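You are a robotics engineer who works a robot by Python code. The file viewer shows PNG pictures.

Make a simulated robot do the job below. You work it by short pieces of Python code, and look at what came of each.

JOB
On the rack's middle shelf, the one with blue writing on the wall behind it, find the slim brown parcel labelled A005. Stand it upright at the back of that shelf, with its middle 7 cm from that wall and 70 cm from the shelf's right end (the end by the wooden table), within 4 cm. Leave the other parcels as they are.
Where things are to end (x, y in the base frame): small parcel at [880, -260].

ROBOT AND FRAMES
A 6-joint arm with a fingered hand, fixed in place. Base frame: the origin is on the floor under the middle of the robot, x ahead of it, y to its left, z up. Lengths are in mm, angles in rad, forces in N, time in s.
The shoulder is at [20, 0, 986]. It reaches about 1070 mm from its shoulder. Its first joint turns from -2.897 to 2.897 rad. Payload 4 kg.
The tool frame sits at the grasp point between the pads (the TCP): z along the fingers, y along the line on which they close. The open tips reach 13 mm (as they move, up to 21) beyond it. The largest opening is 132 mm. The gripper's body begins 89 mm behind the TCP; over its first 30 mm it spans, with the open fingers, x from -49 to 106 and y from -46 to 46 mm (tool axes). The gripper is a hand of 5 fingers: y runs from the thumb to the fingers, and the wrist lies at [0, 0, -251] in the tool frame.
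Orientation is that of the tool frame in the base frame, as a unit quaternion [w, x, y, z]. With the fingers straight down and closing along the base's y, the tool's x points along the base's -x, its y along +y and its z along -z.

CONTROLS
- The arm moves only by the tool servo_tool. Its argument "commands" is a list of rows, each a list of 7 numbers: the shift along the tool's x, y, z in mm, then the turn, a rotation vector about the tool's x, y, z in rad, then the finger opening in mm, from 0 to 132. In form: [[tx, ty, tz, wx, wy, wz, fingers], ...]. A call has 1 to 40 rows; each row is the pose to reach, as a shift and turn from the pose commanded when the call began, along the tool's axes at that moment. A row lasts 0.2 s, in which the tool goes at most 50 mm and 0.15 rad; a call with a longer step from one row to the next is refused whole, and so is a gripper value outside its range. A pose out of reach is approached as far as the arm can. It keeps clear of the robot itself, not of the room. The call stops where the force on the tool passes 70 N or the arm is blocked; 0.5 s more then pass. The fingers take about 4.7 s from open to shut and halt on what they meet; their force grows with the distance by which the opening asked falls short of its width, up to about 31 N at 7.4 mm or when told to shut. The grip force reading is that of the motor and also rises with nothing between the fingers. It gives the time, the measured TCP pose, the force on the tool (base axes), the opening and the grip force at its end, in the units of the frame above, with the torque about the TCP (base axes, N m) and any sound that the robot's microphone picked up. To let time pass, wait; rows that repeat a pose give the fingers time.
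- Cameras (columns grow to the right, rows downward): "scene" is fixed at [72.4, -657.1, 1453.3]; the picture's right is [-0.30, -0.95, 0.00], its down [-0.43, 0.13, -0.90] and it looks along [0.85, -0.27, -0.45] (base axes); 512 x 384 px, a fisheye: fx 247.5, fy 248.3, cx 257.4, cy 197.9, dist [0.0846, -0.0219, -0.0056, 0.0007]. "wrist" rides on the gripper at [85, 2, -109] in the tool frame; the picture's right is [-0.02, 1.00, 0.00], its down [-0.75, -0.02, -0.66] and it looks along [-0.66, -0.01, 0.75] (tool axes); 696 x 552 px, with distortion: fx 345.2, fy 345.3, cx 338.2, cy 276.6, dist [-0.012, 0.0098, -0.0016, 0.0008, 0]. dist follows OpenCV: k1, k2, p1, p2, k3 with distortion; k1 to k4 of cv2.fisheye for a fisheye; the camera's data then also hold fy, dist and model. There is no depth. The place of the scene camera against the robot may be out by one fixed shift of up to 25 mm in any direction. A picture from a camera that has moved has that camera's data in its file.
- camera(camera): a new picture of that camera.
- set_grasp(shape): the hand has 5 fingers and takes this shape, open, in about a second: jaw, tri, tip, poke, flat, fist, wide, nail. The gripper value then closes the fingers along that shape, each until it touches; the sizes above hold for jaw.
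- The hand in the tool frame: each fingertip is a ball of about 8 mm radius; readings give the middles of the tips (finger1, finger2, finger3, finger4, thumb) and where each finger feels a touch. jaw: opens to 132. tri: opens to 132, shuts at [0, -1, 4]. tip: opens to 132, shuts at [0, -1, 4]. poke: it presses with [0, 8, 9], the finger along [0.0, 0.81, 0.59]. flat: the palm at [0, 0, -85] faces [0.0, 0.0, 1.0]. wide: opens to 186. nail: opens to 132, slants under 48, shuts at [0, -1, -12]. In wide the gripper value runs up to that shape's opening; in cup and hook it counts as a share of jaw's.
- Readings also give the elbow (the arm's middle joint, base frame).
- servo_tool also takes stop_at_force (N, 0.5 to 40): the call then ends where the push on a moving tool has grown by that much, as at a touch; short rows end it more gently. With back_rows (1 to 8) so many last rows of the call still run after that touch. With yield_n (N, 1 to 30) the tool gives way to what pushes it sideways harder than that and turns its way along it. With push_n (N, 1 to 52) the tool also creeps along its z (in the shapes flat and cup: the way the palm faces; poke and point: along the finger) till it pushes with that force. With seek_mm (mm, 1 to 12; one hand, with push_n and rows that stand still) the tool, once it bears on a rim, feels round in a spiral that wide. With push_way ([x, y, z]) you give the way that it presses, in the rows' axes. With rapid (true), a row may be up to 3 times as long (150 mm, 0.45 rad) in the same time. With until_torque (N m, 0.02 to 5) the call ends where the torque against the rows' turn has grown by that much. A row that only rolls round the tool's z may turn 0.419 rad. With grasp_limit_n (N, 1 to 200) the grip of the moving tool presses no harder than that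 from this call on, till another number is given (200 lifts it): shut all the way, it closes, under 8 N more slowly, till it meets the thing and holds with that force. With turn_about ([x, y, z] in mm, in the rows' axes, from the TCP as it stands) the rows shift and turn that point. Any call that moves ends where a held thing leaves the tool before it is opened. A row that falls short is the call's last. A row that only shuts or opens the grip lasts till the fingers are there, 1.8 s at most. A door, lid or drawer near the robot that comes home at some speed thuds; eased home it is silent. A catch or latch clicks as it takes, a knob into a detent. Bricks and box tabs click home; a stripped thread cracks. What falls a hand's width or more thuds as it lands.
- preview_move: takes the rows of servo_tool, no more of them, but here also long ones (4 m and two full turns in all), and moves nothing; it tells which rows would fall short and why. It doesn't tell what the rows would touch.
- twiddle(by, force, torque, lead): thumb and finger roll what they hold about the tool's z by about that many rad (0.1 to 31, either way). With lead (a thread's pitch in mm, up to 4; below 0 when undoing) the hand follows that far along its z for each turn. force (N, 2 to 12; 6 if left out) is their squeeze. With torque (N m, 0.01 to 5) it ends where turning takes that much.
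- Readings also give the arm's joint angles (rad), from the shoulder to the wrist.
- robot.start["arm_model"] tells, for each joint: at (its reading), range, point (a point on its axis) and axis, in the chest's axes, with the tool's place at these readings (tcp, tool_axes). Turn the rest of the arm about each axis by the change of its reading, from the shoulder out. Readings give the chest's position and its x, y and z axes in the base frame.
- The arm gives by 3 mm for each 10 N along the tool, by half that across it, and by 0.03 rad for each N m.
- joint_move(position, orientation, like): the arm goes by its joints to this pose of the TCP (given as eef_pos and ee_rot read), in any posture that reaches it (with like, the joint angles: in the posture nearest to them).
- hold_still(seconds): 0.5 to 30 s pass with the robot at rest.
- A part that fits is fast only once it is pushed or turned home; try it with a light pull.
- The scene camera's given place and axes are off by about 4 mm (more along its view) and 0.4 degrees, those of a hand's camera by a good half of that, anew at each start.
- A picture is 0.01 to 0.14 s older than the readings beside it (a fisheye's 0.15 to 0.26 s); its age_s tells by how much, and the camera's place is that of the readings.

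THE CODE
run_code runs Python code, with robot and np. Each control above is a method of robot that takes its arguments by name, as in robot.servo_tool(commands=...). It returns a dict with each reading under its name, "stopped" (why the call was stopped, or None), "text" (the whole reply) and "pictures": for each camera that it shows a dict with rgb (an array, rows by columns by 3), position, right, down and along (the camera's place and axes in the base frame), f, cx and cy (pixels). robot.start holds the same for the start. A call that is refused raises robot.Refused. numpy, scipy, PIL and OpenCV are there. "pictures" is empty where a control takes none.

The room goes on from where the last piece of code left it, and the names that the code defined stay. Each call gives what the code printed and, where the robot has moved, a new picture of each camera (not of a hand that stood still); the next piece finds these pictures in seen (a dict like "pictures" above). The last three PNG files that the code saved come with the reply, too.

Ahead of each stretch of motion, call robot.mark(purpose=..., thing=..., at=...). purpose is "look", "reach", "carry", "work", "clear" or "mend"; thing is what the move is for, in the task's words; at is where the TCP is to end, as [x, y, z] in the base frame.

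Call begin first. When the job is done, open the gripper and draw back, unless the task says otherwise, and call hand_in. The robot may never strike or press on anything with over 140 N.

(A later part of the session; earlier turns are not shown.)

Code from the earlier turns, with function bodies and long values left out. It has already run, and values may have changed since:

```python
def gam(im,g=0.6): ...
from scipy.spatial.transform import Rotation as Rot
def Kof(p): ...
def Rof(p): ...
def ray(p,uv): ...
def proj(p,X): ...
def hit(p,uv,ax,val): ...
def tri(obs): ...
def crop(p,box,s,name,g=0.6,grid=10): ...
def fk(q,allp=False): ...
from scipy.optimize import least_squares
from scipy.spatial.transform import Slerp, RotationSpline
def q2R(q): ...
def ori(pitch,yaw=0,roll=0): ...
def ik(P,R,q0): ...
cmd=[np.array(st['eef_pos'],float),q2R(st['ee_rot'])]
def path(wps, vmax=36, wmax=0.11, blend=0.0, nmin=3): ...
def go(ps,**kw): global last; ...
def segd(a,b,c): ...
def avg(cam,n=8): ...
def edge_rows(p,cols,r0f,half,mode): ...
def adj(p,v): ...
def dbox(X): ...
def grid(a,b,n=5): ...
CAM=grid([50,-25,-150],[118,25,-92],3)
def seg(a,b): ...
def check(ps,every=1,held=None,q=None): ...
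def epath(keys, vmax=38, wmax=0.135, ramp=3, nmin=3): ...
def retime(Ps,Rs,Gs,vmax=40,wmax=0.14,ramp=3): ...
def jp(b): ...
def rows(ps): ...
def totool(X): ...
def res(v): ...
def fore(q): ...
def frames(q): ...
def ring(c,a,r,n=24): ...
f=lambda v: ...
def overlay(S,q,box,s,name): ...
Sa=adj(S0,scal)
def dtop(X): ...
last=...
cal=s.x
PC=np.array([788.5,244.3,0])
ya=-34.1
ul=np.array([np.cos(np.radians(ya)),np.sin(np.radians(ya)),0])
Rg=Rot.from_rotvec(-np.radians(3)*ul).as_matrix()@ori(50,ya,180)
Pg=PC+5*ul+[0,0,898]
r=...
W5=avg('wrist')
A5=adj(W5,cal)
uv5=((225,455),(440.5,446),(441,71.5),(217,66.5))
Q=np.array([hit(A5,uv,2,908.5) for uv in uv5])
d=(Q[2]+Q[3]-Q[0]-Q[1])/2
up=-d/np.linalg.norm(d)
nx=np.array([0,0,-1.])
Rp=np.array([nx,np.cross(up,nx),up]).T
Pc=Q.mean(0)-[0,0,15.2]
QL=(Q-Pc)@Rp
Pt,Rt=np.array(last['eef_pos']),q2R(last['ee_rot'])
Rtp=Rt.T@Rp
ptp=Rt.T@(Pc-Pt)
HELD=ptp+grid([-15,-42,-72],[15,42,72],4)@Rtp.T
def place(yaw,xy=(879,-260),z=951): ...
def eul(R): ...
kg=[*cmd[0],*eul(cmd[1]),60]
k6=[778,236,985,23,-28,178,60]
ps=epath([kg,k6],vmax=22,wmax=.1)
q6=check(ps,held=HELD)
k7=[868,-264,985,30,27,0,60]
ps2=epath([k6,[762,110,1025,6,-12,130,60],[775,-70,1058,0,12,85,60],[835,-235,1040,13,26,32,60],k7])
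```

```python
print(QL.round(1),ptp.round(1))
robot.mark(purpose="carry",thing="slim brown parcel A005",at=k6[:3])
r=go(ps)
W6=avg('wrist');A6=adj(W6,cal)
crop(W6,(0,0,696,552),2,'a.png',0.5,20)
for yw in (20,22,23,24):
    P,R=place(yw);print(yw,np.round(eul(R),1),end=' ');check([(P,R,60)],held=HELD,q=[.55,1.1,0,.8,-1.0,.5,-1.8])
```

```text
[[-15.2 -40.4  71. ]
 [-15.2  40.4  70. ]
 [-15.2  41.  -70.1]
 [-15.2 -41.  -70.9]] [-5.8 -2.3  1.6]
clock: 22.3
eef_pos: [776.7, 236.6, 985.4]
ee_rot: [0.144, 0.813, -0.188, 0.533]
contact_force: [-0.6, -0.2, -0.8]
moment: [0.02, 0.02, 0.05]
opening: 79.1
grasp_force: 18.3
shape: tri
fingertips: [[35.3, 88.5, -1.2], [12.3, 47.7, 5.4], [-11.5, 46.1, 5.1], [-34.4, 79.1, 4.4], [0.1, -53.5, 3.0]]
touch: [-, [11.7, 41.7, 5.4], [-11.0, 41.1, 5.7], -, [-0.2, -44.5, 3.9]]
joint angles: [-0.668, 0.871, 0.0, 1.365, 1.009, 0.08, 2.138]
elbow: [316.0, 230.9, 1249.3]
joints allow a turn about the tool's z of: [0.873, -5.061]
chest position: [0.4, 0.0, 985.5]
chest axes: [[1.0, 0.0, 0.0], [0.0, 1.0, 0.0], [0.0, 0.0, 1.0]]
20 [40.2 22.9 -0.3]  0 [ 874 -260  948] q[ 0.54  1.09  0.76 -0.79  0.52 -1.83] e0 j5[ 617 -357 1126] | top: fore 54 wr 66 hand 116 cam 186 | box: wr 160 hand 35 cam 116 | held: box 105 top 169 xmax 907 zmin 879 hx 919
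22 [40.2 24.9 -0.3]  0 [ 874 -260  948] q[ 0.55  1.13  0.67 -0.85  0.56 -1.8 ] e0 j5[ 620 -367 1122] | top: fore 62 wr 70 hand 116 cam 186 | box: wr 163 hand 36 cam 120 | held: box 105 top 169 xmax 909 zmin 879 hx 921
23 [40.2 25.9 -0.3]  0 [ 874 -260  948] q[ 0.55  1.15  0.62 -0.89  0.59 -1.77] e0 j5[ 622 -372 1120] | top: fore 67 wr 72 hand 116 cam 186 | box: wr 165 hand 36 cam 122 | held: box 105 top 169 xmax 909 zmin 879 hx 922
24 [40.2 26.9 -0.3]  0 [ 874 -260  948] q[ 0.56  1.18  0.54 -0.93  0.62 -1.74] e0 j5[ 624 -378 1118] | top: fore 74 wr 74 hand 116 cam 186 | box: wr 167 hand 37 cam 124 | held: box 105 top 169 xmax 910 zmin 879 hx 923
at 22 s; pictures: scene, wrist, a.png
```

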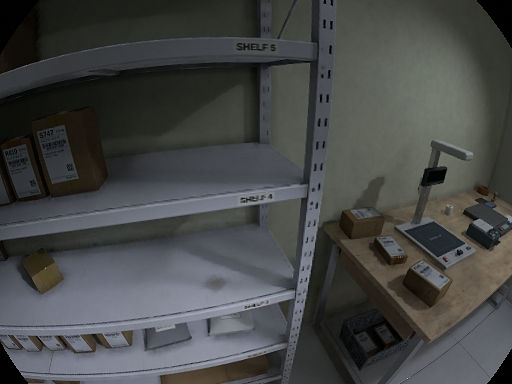

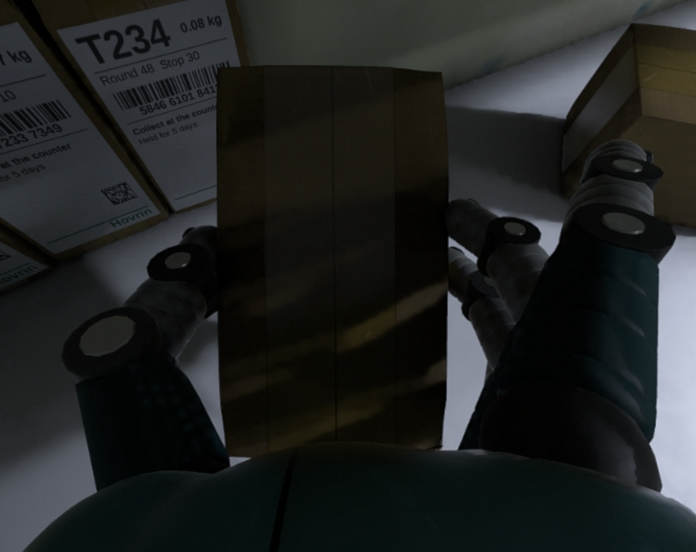

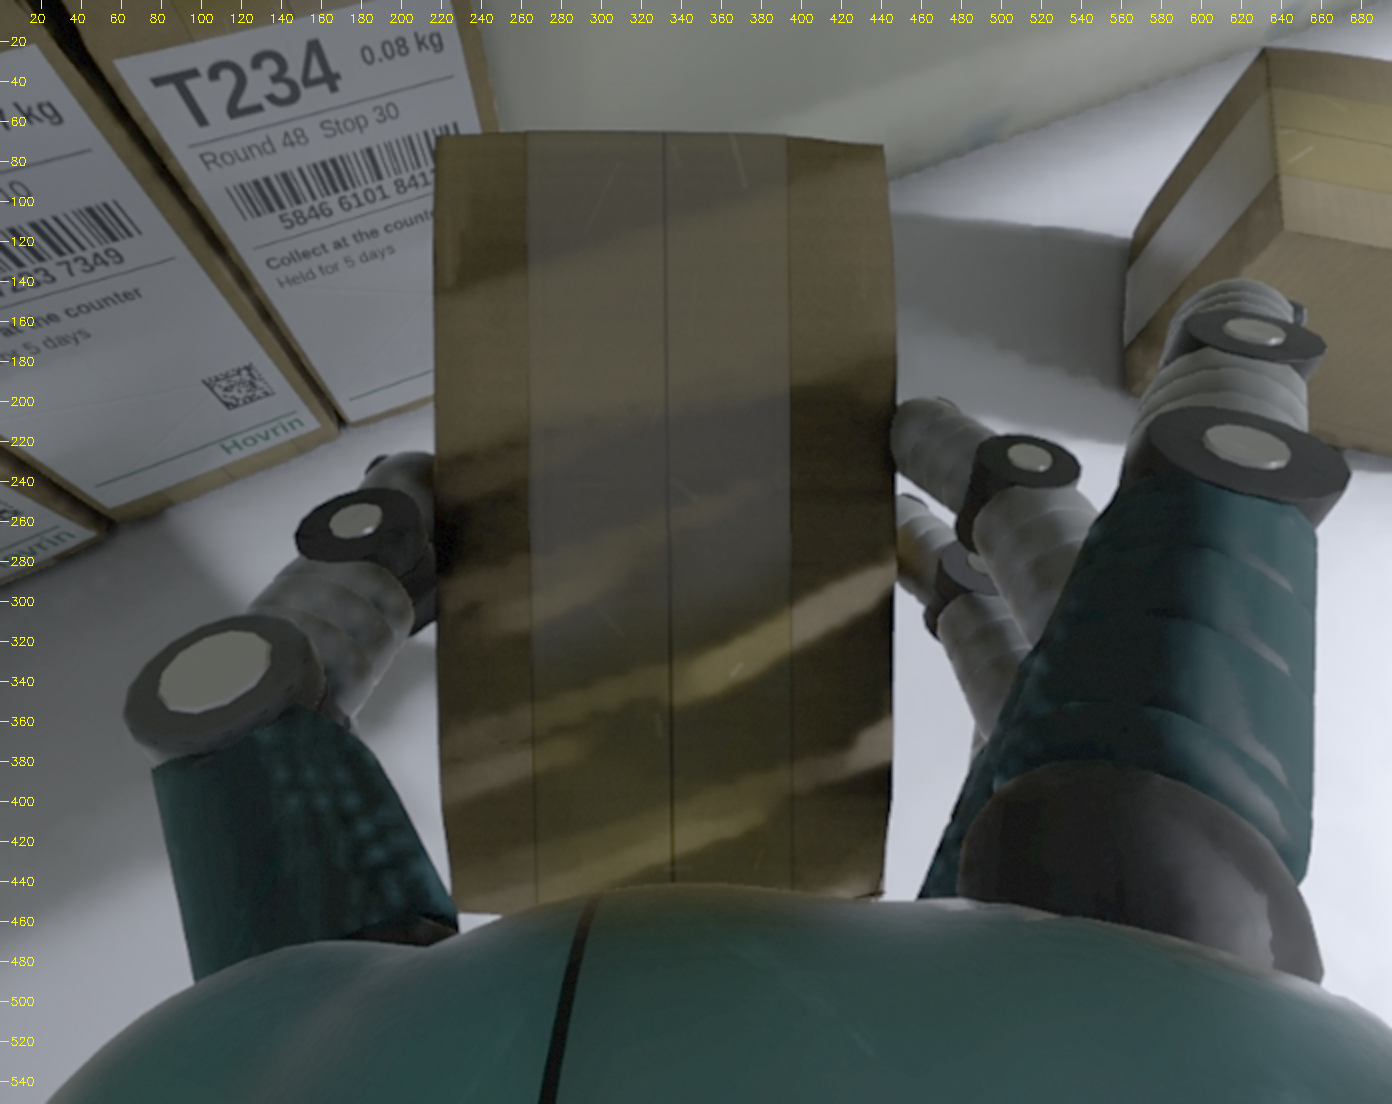

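```python
k7=[871,-261,964,35.5,27.6,-0.3,60]
ps2=epath([k6,[760,110,1034,4,-12,130,60],[772,-70,1062,-1,12,85,60],[835,-238,1032,11.5,28,32,60],k7]);print(len(ps2));q7=check(ps2,2,held=HELD)
print(robot.preview_move(commands=rows(ps2+[(*place(24,z=947),60)]))['text'])
```

```text
29
 0 [777 232 988] q[-0.66  0.86  1.4   1.01  0.04  2.12] e0 j5[ 498  374 1110] | top: fore 91 wr 92 hand 103 cam 38 | box: wr 316 hand 139 cam 268 | held: box 163 top 163 xmax 859 zmin 934 hx 823
 2 [ 770  210 1000] q[-0.65  0.82  1.54  1.02 -0.12  2.  ] e0 j5[ 483  349 1102] | top: fore 105 wr 106 hand 94 cam 34 | box: wr 299 hand 118 cam 263 | held: box 155 top 140 xmax 850 zmin 935 hx 809
 4 [ 764  178 1014] q[-0.6   0.77  1.71  1.02 -0.33  1.85] e0 j5[ 470  309 1095] | top: fore 117 wr 119 hand 84 cam 36 | box: wr 273 hand 100 cam 252 | held: box 134 top 117 xmax 841 zmin 939 hx 795
 6 [ 761  140 1026] q[-0.53  0.72  1.85  1.   -0.55  1.66] e0 j5[ 464  257 1092] | top: fore 122 wr 126 hand 62 cam 44 | box: wr 244 hand 96 cam 235 | held: box 110 top 101 xmax 833 zmin 948 hx 783
 8 [ 760   97 1037] q[-0.41  0.67  1.96  0.88 -0.77  1.37] e0 j5[ 463  191 1099] | top: fore 118 wr 121 hand 45 cam 57 | box: wr 213 hand 82 cam 211 | held: box 87 top 91 xmax 827 zmin 962 hx 775
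10 [ 762   46 1048] q[-0.2   0.6   2.04  0.48 -0.99  0.82] e0 j5[ 468   90 1119] | top: fore 102 wr 103 hand 33 cam 71 | box: wr 174 hand 41 cam 173 | held: box 46 top 85 xmax 825 zmin 980 hx 773
12 [ 766  -10 1057] q[ 0.13  0.59  2.03 -0.41 -1.02 -0.18] e0 j5[ 473  -59 1123] | top: fore 96 wr 96 hand 28 cam 90 | box: wr 135 hand 17 cam 131 | held: box 42 top 84 xmax 824 zmin 1001 hx 779
14 [ 771  -66 1062] q[ 0.35  0.67  1.94 -0.9  -0.83 -0.81] e0 j5[ 478 -168 1103] | top: fore 105 wr 110 hand 27 cam 110 | box: wr 115 hand 21 cam 89 | held: box 57 top 87 xmax 823 zmin 1016 hx 787
16 [ 782 -119 1060] q[ 0.49  0.74  1.79 -1.05 -0.61 -1.1 ] e0 j5[ 486 -246 1094] | top: fore 105 wr 112 hand 23 cam 124 | box: wr 128 hand 20 cam 56 | held: box 41 top 73 xmax 830 zmin 1000 hx 801
18 [ 799 -171 1053] q[ 0.58  0.82  1.56 -1.1  -0.38 -1.26] e0 j5[ 505 -316 1094] | top: fore 97 wr 105 hand 28 cam 137 | box: wr 150 hand 27 cam 41 | held: box 29 top 67 xmax 846 zmin 983 hx 825
20 [ 819 -214 1043] q[ 0.63  0.92  1.3  -1.11 -0.18 -1.38] e0 j5[ 528 -370 1097] | top: fore 86 wr 96 hand 41 cam 149 | box: wr 168 hand 61 cam 69 | held: box 61 top 67 xmax 865 zmin 966 hx 851
22 [ 837 -240 1030] q[ 0.64  0.99  1.1  -1.08 -0.02 -1.51] e0 j5[ 548 -395 1103] | top: fore 77 wr 89 hand 63 cam 160 | box: wr 181 hand 65 cam 87 | held: box 64 top 75 xmax 885 zmin 950 hx 875
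24 [ 852 -253 1008] q[ 0.63  1.03  0.95 -1.02  0.15 -1.64] e0 j5[ 569 -398 1112] | top: fore 68 wr 80 hand 77 cam 170 | box: wr 183 hand 40 cam 108 | held: box 79 top 98 xmax 899 zmin 930 hx 893
26 [ 865 -260  980] q[ 0.6   1.1   0.76 -0.96  0.38 -1.75] e0 j5[ 596 -393 1119] | top: fore 63 wr 73 hand 95 cam 178 | box: wr 179 hand 30 cam 124 | held: box 98 top 131 xmax 908 zmin 907 hx 912
28 [ 871 -261  964] q[ 0.58  1.15  0.62 -0.95  0.51 -1.78] e0 j5[ 612 -387 1120] | top: fore 68 wr 72 hand 106 cam 181 | box: wr 174 hand 37 cam 127 | held: box 104 top 151 xmax 913 zmin 895 hx 921
every row is in reach
fingertips at the last pose, as now bent (base frame): [[811.0, -192.0, 917.0], [847.0, -221.0, 930.0], [862.0, -215.0, 949.0], [859.0, -179.0, 967.0], [898.0, -307.0, 941.0]]
at 22 s; pictures: scene, wrist
```

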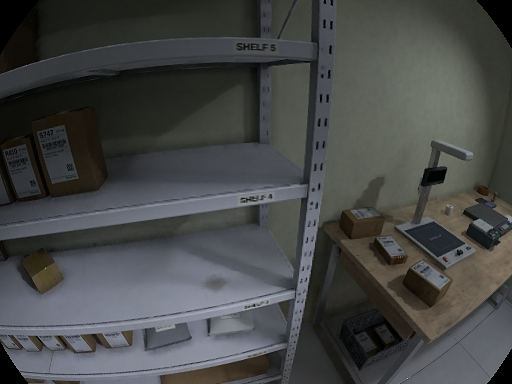

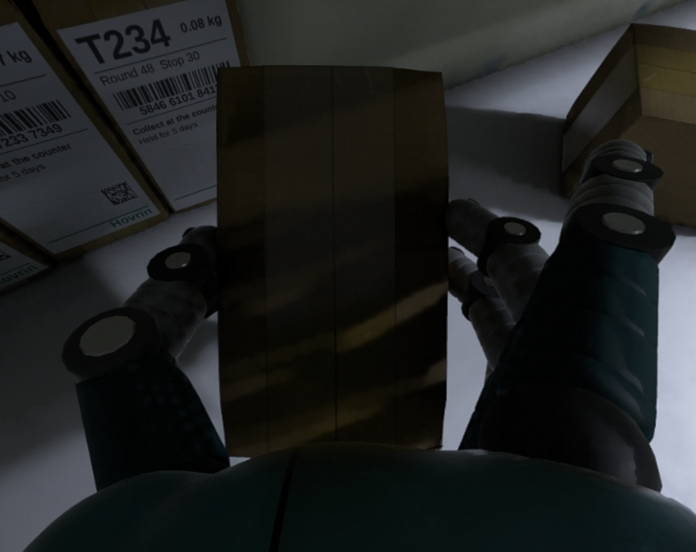

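```python
def jretime(keys,vmax=34,wmax=0.135,jmax=0.2,ramp=3):
    D=[(cmd[0],cmd[1],keys[0][6])]+epath(keys,vmax=38/14,wmax=0.135/14,ramp=1)
    q=np.array(last['joint angles']);Qs=[]
    for P,R,g in D: q,_=ik(P,R,q);Qs.append(q)
    c=np.concatenate([[0],np.cumsum([max(np.linalg.norm(D[i+1][0]-D[i][0])/vmax,Rot.from_matrix(D[i+1][1]@D[i][1].T).magnitude()/wmax,np.abs(Qs[i+1]-Qs[i]).max()/jmax) for i in range(len(D)-1)])])
    n=int(np.ceil(c[-1]+ramp-1));v=np.minimum(1,np.minimum(np.arange(1,n+1),np.arange(n,0,-1))/ramp);s=np.clip(np.cumsum(v)/v.sum()*c[-1],0,c[-1])
    sl=Slerp(c,Rot.from_matrix([d[1] for d in D]));PP=np.array([d[0] for d in D])
    return [(np.array([np.interp(t,c,PP[:,k]) for k in range(3)]),sl(t).as_matrix(),float(np.interp(t,c,[d[2] for d in D]))) for t in s]
ps2=jretime([k6,[760,110,1034,4,-12,130,60],[772,-70,1063,-1,12,85,60],[835,-238,1032,11.5,28,32,60],k7]);print(len(ps2))
assert len(ps2)<=40
robot.mark(purpose="carry",thing="slim brown parcel A005",at=k7[:3])
r=go(ps2)
W7=avg('wrist');A7=adj(W7,cal);S7=avg('scene')
crop(W7,(0,0,696,552),2,'a.png',0.5,20);crop(S7,(0,210,150,320),7,'b.png',0.55)
```

```text
34
clock: 29.6
eef_pos: [869.9, -260.9, 962.0]
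ee_rot: [0.445, -0.213, 0.863, 0.11]
contact_force: [-0.1, 0.3, -0.4]
moment: [0.03, 0.03, 0.01]
opening: 79.1
grasp_force: 17.5
shape: tri
fingertips: [[35.3, 88.5, -1.2], [12.3, 47.7, 5.4], [-11.5, 46.1, 5.1], [-34.4, 79.1, 4.4], [0.1, -53.5, 3.0]]
touch: [-, [12.2, 42.0, 4.7], [-11.3, 41.1, 5.2], -, [-0.2, -44.6, 4.1]]
joint angles: [0.581, 1.152, 0.0, 0.62, -0.958, 0.513, -1.772]
elbow: [381.3, -236.0, 1133.7]
joints allow a turn about the tool's z of: [4.712, -1.222]
chest position: [0.4, 0.0, 985.5]
chest axes: [[1.0, 0.0, 0.0], [0.0, 1.0, 0.0], [0.0, 0.0, 1.0]]
at 30 s; pictures: scene, wrist, a.png, b.png
```

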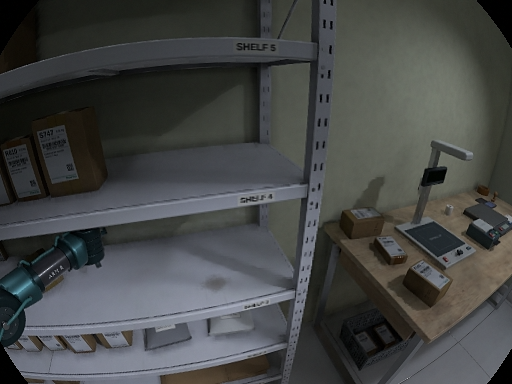

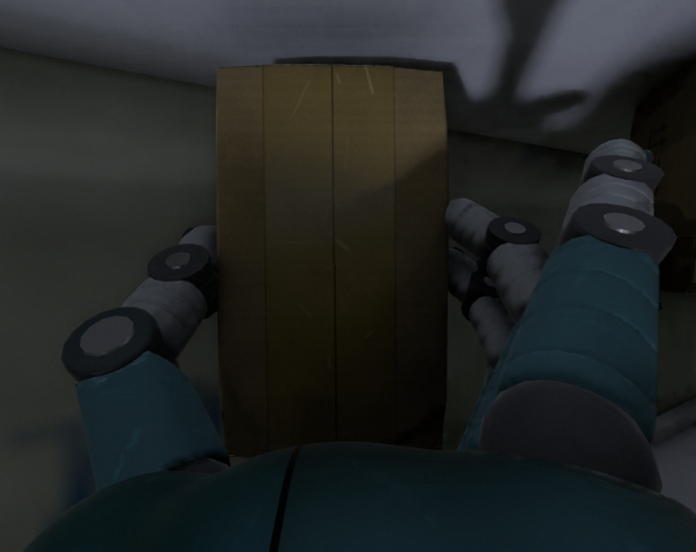

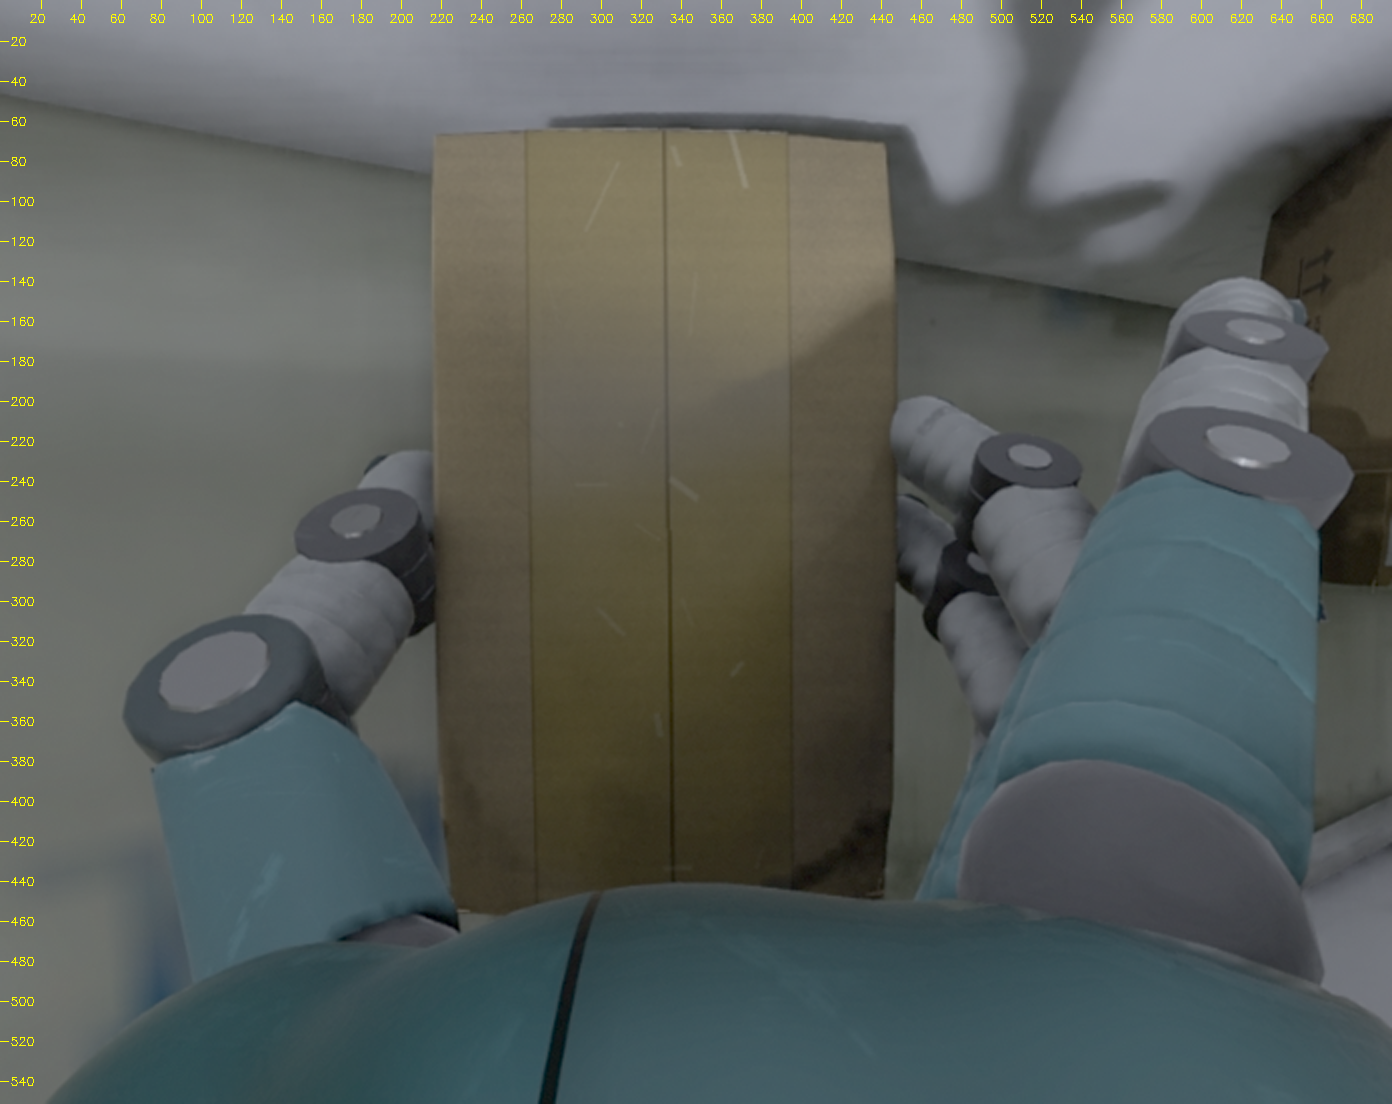

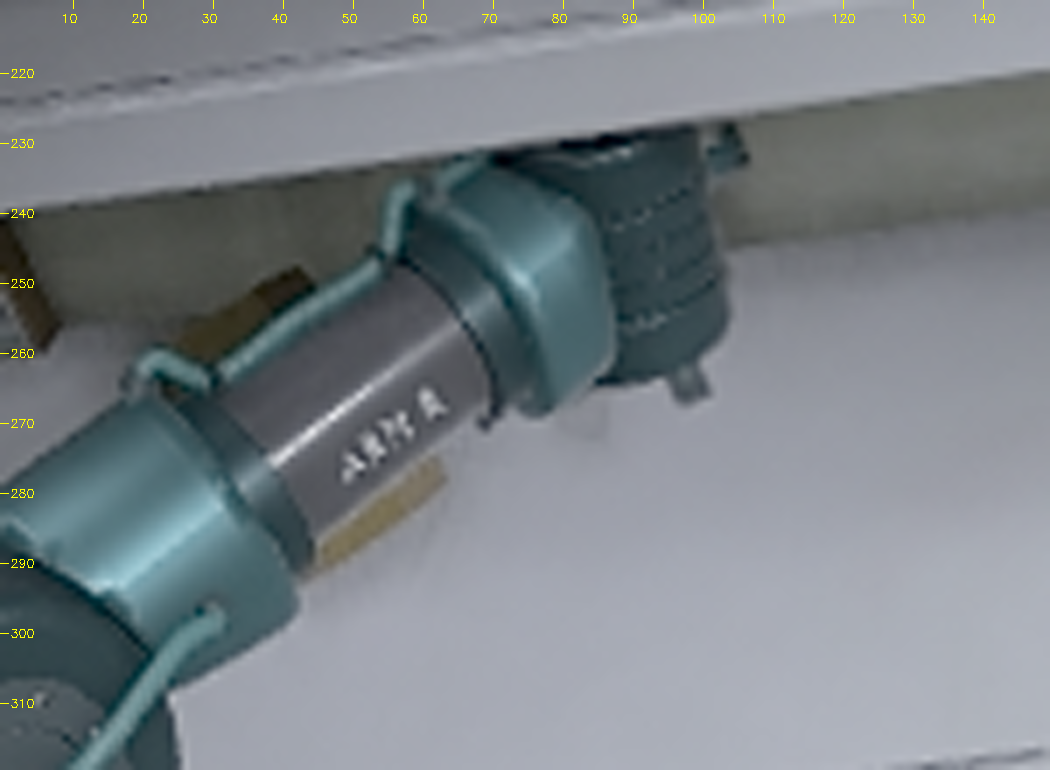

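```python
print('right end',hit(Sa,(293,275),2,878).round(),hit(Sa,(269,231),2,878).round(),'wall foot',hit(A7,(100,65),0,947).round(1),hit(A7,(500,138.5),0,947).round(1))
Pa,Ra=place(24,(879.5,-260),955)
ps=path([(cmd[0],cmd[1],60),(Pa,Ra,60)],nmin=2)[:]
ps+= [(Pa-[0,0,d],Ra,60) for d in (2,4,5.5,7,8.5,10)]
robot.mark(purpose="carry",thing="slim brown parcel A005",at=(Pa-[0,0,6]).tolist())
r=go(ps,stop_at_force=2.5)
Pt,Rt=np.array(last['eef_pos']),q2R(last['ee_rot']);print('parcel',(Pt+Rt@ptp).round(1),'up',(Rt@Rtp)[:,2].round(3))
W8=avg('wrist');A8=adj(W8,cal);crop(W8,(0,0,696,552),2,'a.png',0.5,20)
```

```text
right end [ 613. -946.  878.] [ 876. -956.  878.] wall foot [ 947.  -346.1  875.3] [947.  -71.9 876.4]
clock: 32.1
eef_pos: [872.3, -261.7, 943.8]
ee_rot: [0.41, -0.213, 0.881, 0.098]
contact_force: [-0.7, -0.2, 0.3]
moment: [-0.03, 0.02, 0.0]
opening: 79.0
grasp_force: 18.3
shape: tri
fingertips: [[35.3, 88.5, -1.2], [12.3, 47.7, 5.4], [-11.5, 46.1, 5.1], [-34.4, 79.1, 4.4], [0.1, -53.5, 3.0]]
touch: [-, [11.8, 42.1, 4.3], [-10.9, 40.3, 5.0], -, [-0.3, -44.6, 3.7]]
joint angles: [0.56, 1.18, 0.0, 0.56, -0.925, 0.606, -1.751]
elbow: [389.0, -231.1, 1123.2]
joints allow a turn about the tool's z of: [4.712, -1.396]
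chest position: [0.4, 0.0, 985.5]
chest axes: [[1.0, 0.0, 0.0], [0.0, 1.0, 0.0], [0.0, 0.0, 1.0]]
stopped in row 9: the force on the tool changed by as much as was asked; the commanded pose now lies on the row's line, as far along as the tool got
parcel [ 877.8 -261.5  947.2] up [-0.001 -0.002  1.   ]
at 32 s; pictures: scene, wrist, a.png
```

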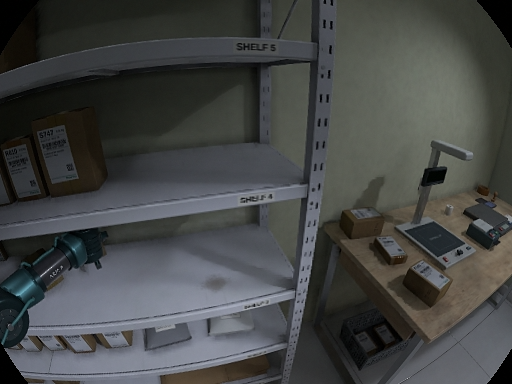

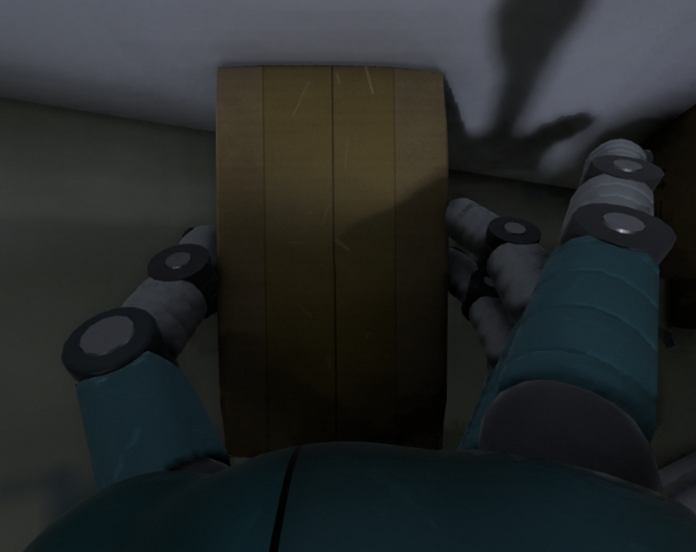

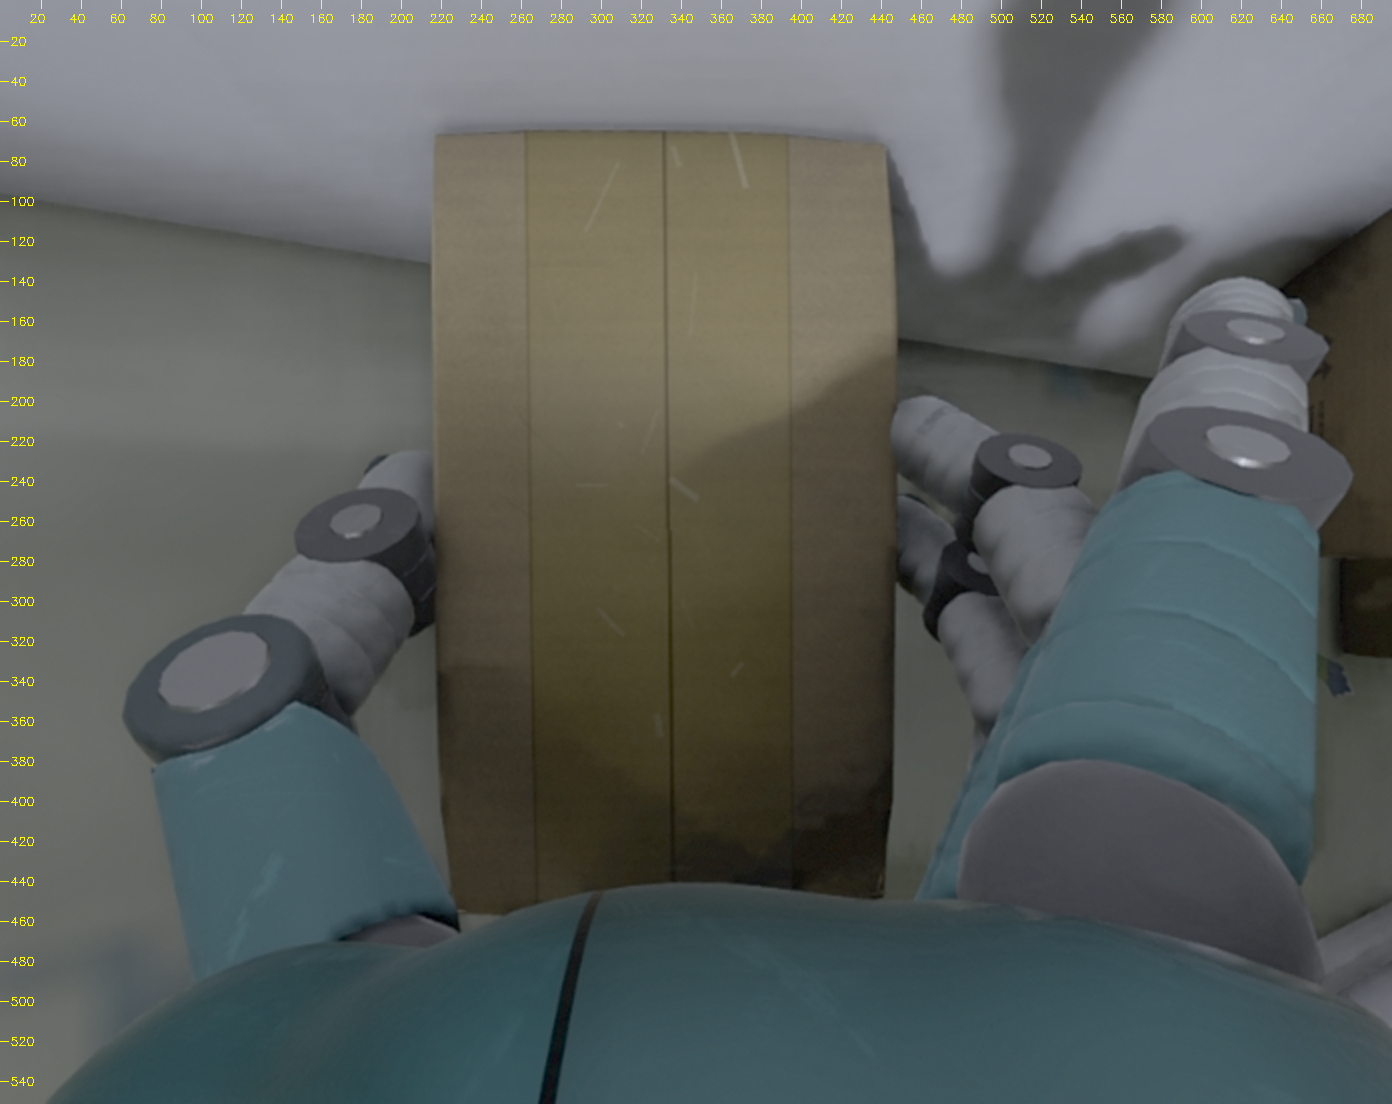

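```python
HAND=np.vstack([grid([-51,-50,-138],[51,50,-10]),grid([-45,45,-55],[45,111,0],3),grid([-14,-80,-58],[14,-50,8],3)])
k8=[*cmd[0],*eul(cmd[1]),114]
k10=[690,-345,990,19,27,0,114]
ps=epath([k8,[828,-282,962,28,30,0,114],[770,-308,980,20,32,0,114],k10],vmax=26,wmax=.1)
check(ps)
Pc=Pt+Rt@ptp;Rp=Rt@Rtp
for P,R,g in ps[:6]:
    print('cam zmin %.0f'%(P+CAM@R.T)[:,2].min(),((P+np.array([[12,65,5],[-12,65,5],[0,-67,3]])@R.T-Pc)@Rp).round()[:,:2].tolist())
print([round((P+CAM@R.T)[:,2].min()) for P,R,g in ps])
```

```text
0 [ 867 -264  946] q[ 0.57  1.16  0.63 -0.93  0.55 -1.79] e0 j5[ 615 -385 1113] | top: fore 73 wr 79 hand 120 cam 192 | box: wr 169 hand 28 cam 129
 1 [ 857 -269  951] q[ 0.6   1.12  0.74 -0.95  0.46 -1.86] e0 j5[ 598 -396 1109] | top: fore 73 wr 83 hand 120 cam 196 | box: wr 177 hand 27 cam 136
 2 [ 838 -278  958] q[ 0.65  1.09  0.85 -1.01  0.35 -1.93] e0 j5[ 572 -417 1100] | top: fore 80 wr 92 hand 120 cam 202 | box: wr 191 hand 25 cam 150
 3 [ 817 -287  966] q[ 0.69  1.07  0.93 -1.07  0.27 -1.99] e0 j5[ 547 -435 1093] | top: fore 91 wr 99 hand 120 cam 205 | box: wr 209 hand 32 cam 166
 4 [ 796 -296  973] q[ 0.73  1.06  0.99 -1.14  0.22 -2.04] e0 j5[ 524 -453 1085] | top: fore 105 wr 108 hand 119 cam 208 | box: wr 227 hand 52 cam 183
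 5 [ 775 -306  979] q[ 0.77  1.04  1.04 -1.19  0.19 -2.08] e0 j5[ 501 -468 1081] | top: fore 116 wr 117 hand 118 cam 208 | box: wr 246 hand 74 cam 201
 6 [ 754 -315  983] q[ 0.8   1.01  1.11 -1.21  0.18 -2.12] e0 j5[ 479 -477 1083] | top: fore 126 wr 120 hand 115 cam 206 | box: wr 264 hand 96 cam 220
 7 [ 733 -325  986] q[ 0.84  0.98  1.19 -1.22  0.17 -2.16] e0 j5[ 454 -482 1085] | top: fore 137 wr 122 hand 112 cam 203 | box: wr 283 hand 116 cam 238
 8 [ 711 -335  989] q[ 0.87  0.94  1.28 -1.22  0.15 -2.21] e0 j5[ 429 -484 1088] | top: fore 153 wr 127 hand 110 cam 201 | box: wr 301 hand 135 cam 257
 9 [ 697 -342  990] q[ 0.89  0.91  1.34 -1.21  0.14 -2.25] e0 j5[ 411 -484 1090] | top: fore 165 wr 132 hand 109 cam 201 | box: wr 314 hand 147 cam 270
10 [ 690 -345  990] q[ 0.9   0.9   1.37 -1.21  0.13 -2.26] e0 j5[ 402 -484 1091] | top: fore 171 wr 135 hand 109 cam 200 | box: wr 320 hand 153 cam 276
cam zmin 911 [[-18.0, 67.0], [-3.0, 68.0], [-4.0, -65.0]]
cam zmin 907 [[-30.0, 66.0], [-16.0, 67.0], [-15.0, -65.0]]
cam zmin 902 [[-51.0, 66.0], [-39.0, 67.0], [-34.0, -65.0]]
cam zmin 900 [[-74.0, 66.0], [-63.0, 67.0], [-56.0, -65.0]]
cam zmin 899 [[-97.0, 66.0], [-88.0, 67.0], [-77.0, -65.0]]
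cam zmin 900 [[-120.0, 66.0], [-112.0, 67.0], [-99.0, -64.0]]
[911, 907, 902, 900, 899, 900, 903, 905, 907, 908, 908]
at 32 s; pictures: none, as the robot has not moved
```

```python
robot.mark(purpose="clear",thing="slim brown parcel A005",at=k10[:3])
r=go([(cmd[0],cmd[1],114.)])
if r['opening']>105 and not r['stopped']:
    r=go(ps)
W9=avg('wrist');A9=adj(W9,cal);S9=avg('scene')
crop(W9,(0,0,696,552),2,'a.png',0.5,20);crop(S9,(0,210,150,320),7,'b.png',0.55)
```

```text
clock: 34.1
eef_pos: [872.4, -261.6, 943.7]
ee_rot: [0.41, -0.213, 0.881, 0.098]
contact_force: [0.4, 0.8, 0.1]
mean force: [0.05, -0.26, 0.31]
moment: [0.0, 0.01, 0.02]
opening: 114.4
grasp_force: 0.1
shape: tri
fingertips: [[34.8, 101.6, -12.2], [11.5, 64.2, 5.6], [-12.0, 64.2, 5.9], [-35.8, 99.3, -9.1], [-0.2, -66.7, 3.0]]
joint angles: [0.56, 1.182, 0.0, 0.56, -0.925, 0.604, -1.751]
elbow: [389.0, -231.1, 1123.2]
joints allow a turn about the tool's z of: [4.712, -1.396]
chest position: [0.4, 0.0, 985.5]
chest axes: [[1.0, 0.0, 0.0], [0.0, 1.0, 0.0], [0.0, 0.0, 1.0]]
clock: 36.8
eef_pos: [690.1, -341.8, 991.7]
ee_rot: [0.563, -0.189, 0.793, 0.137]
contact_force: [0.2, 0.9, -0.4]
moment: [0.05, 0.04, 0.03]
opening: 114.4
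grasp_force: 0.0
shape: tri
fingertips: [[34.8, 101.6, -12.2], [12.0, 65.7, 6.2], [-12.0, 64.2, 5.9], [-35.0, 98.3, -7.0], [-0.2, -66.7, 3.0]]
joint angles: [0.899, 0.895, 0.0, 1.379, -1.203, 0.127, -2.258]
elbow: [256.8, -296.8, 1238.5]
joints allow a turn about the tool's z of: [5.236, -0.698]
chest position: [0.4, 0.0, 985.5]
chest axes: [[1.0, -0.0001, 0.0], [0.0001, 1.0, 0.0], [0.0, 0.0, 1.0]]
at 37 s; pictures: scene, wrist, a.png, b.png
```

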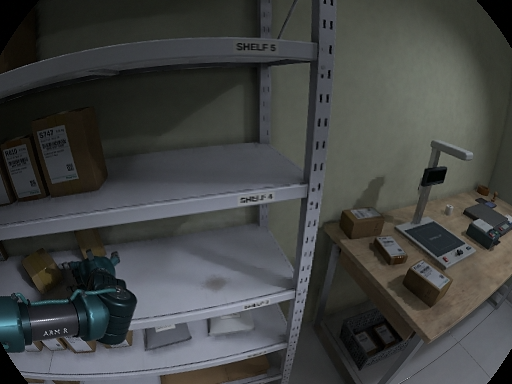

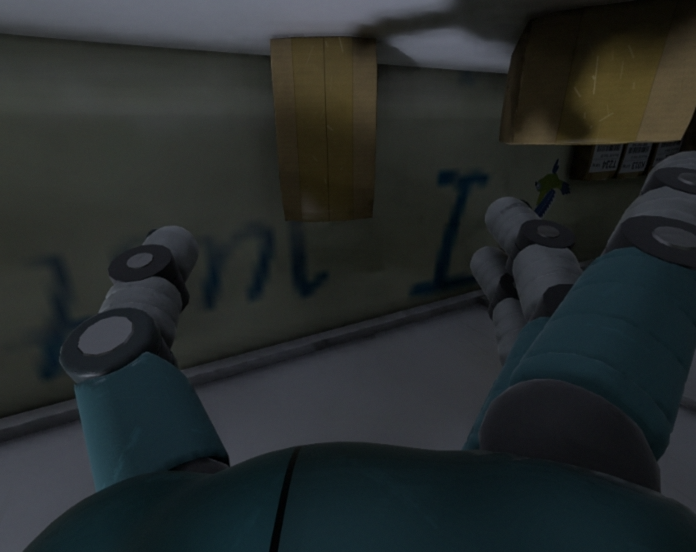

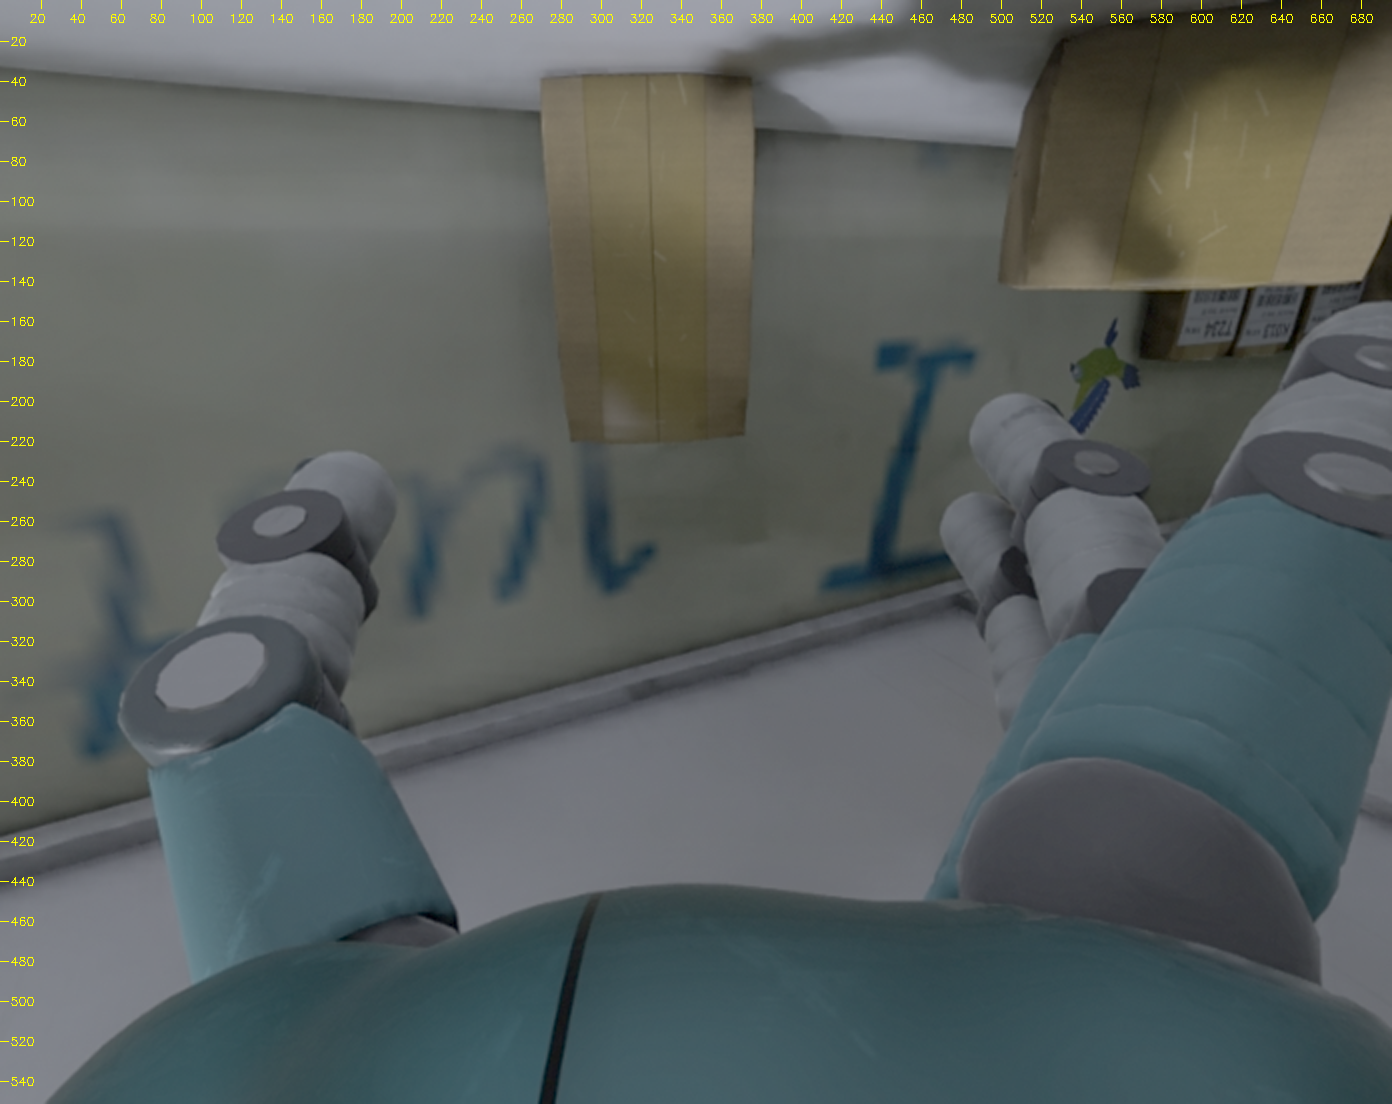

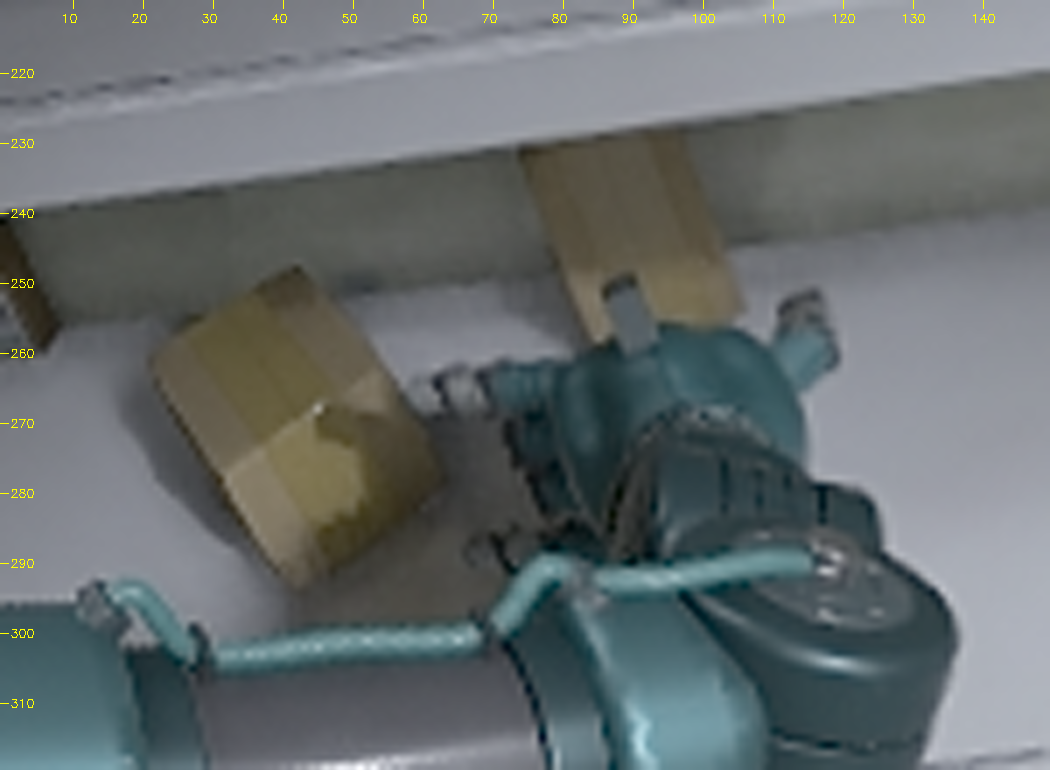

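```python
uv9=np.array([(284.5,220),(372,217),(375,38),(270,38.5)])
def f(v):
    R=Rot.from_euler('z',v[3]).as_matrix();return (proj(A9,v[:3]+QL@R.T)-uv9).ravel()
s=least_squares(f,[878,-261,947,.4]);print('centre',s.x[:3].round(1),'yaw',np.degrees(s.x[3]).round(1),'res',np.abs(s.fun).max().round(1))
print('loose parcel corner expected',proj(A9,[[764.6,-157.6,958],[693.5,-89,957]]).round(),'T234 label corner',proj(A9,[919,301,1012]).round())
```

```text
centre [ 875.4 -263.7  947. ] yaw 24.9 res 0.3
loose parcel corner expected [[514. 148.]
 [678. 144.]] T234 label corner [[614. 171.]]
at 37 s; pictures: none, as the robot has not moved
```

Request:
hand_in()

```text
Handed in.
```

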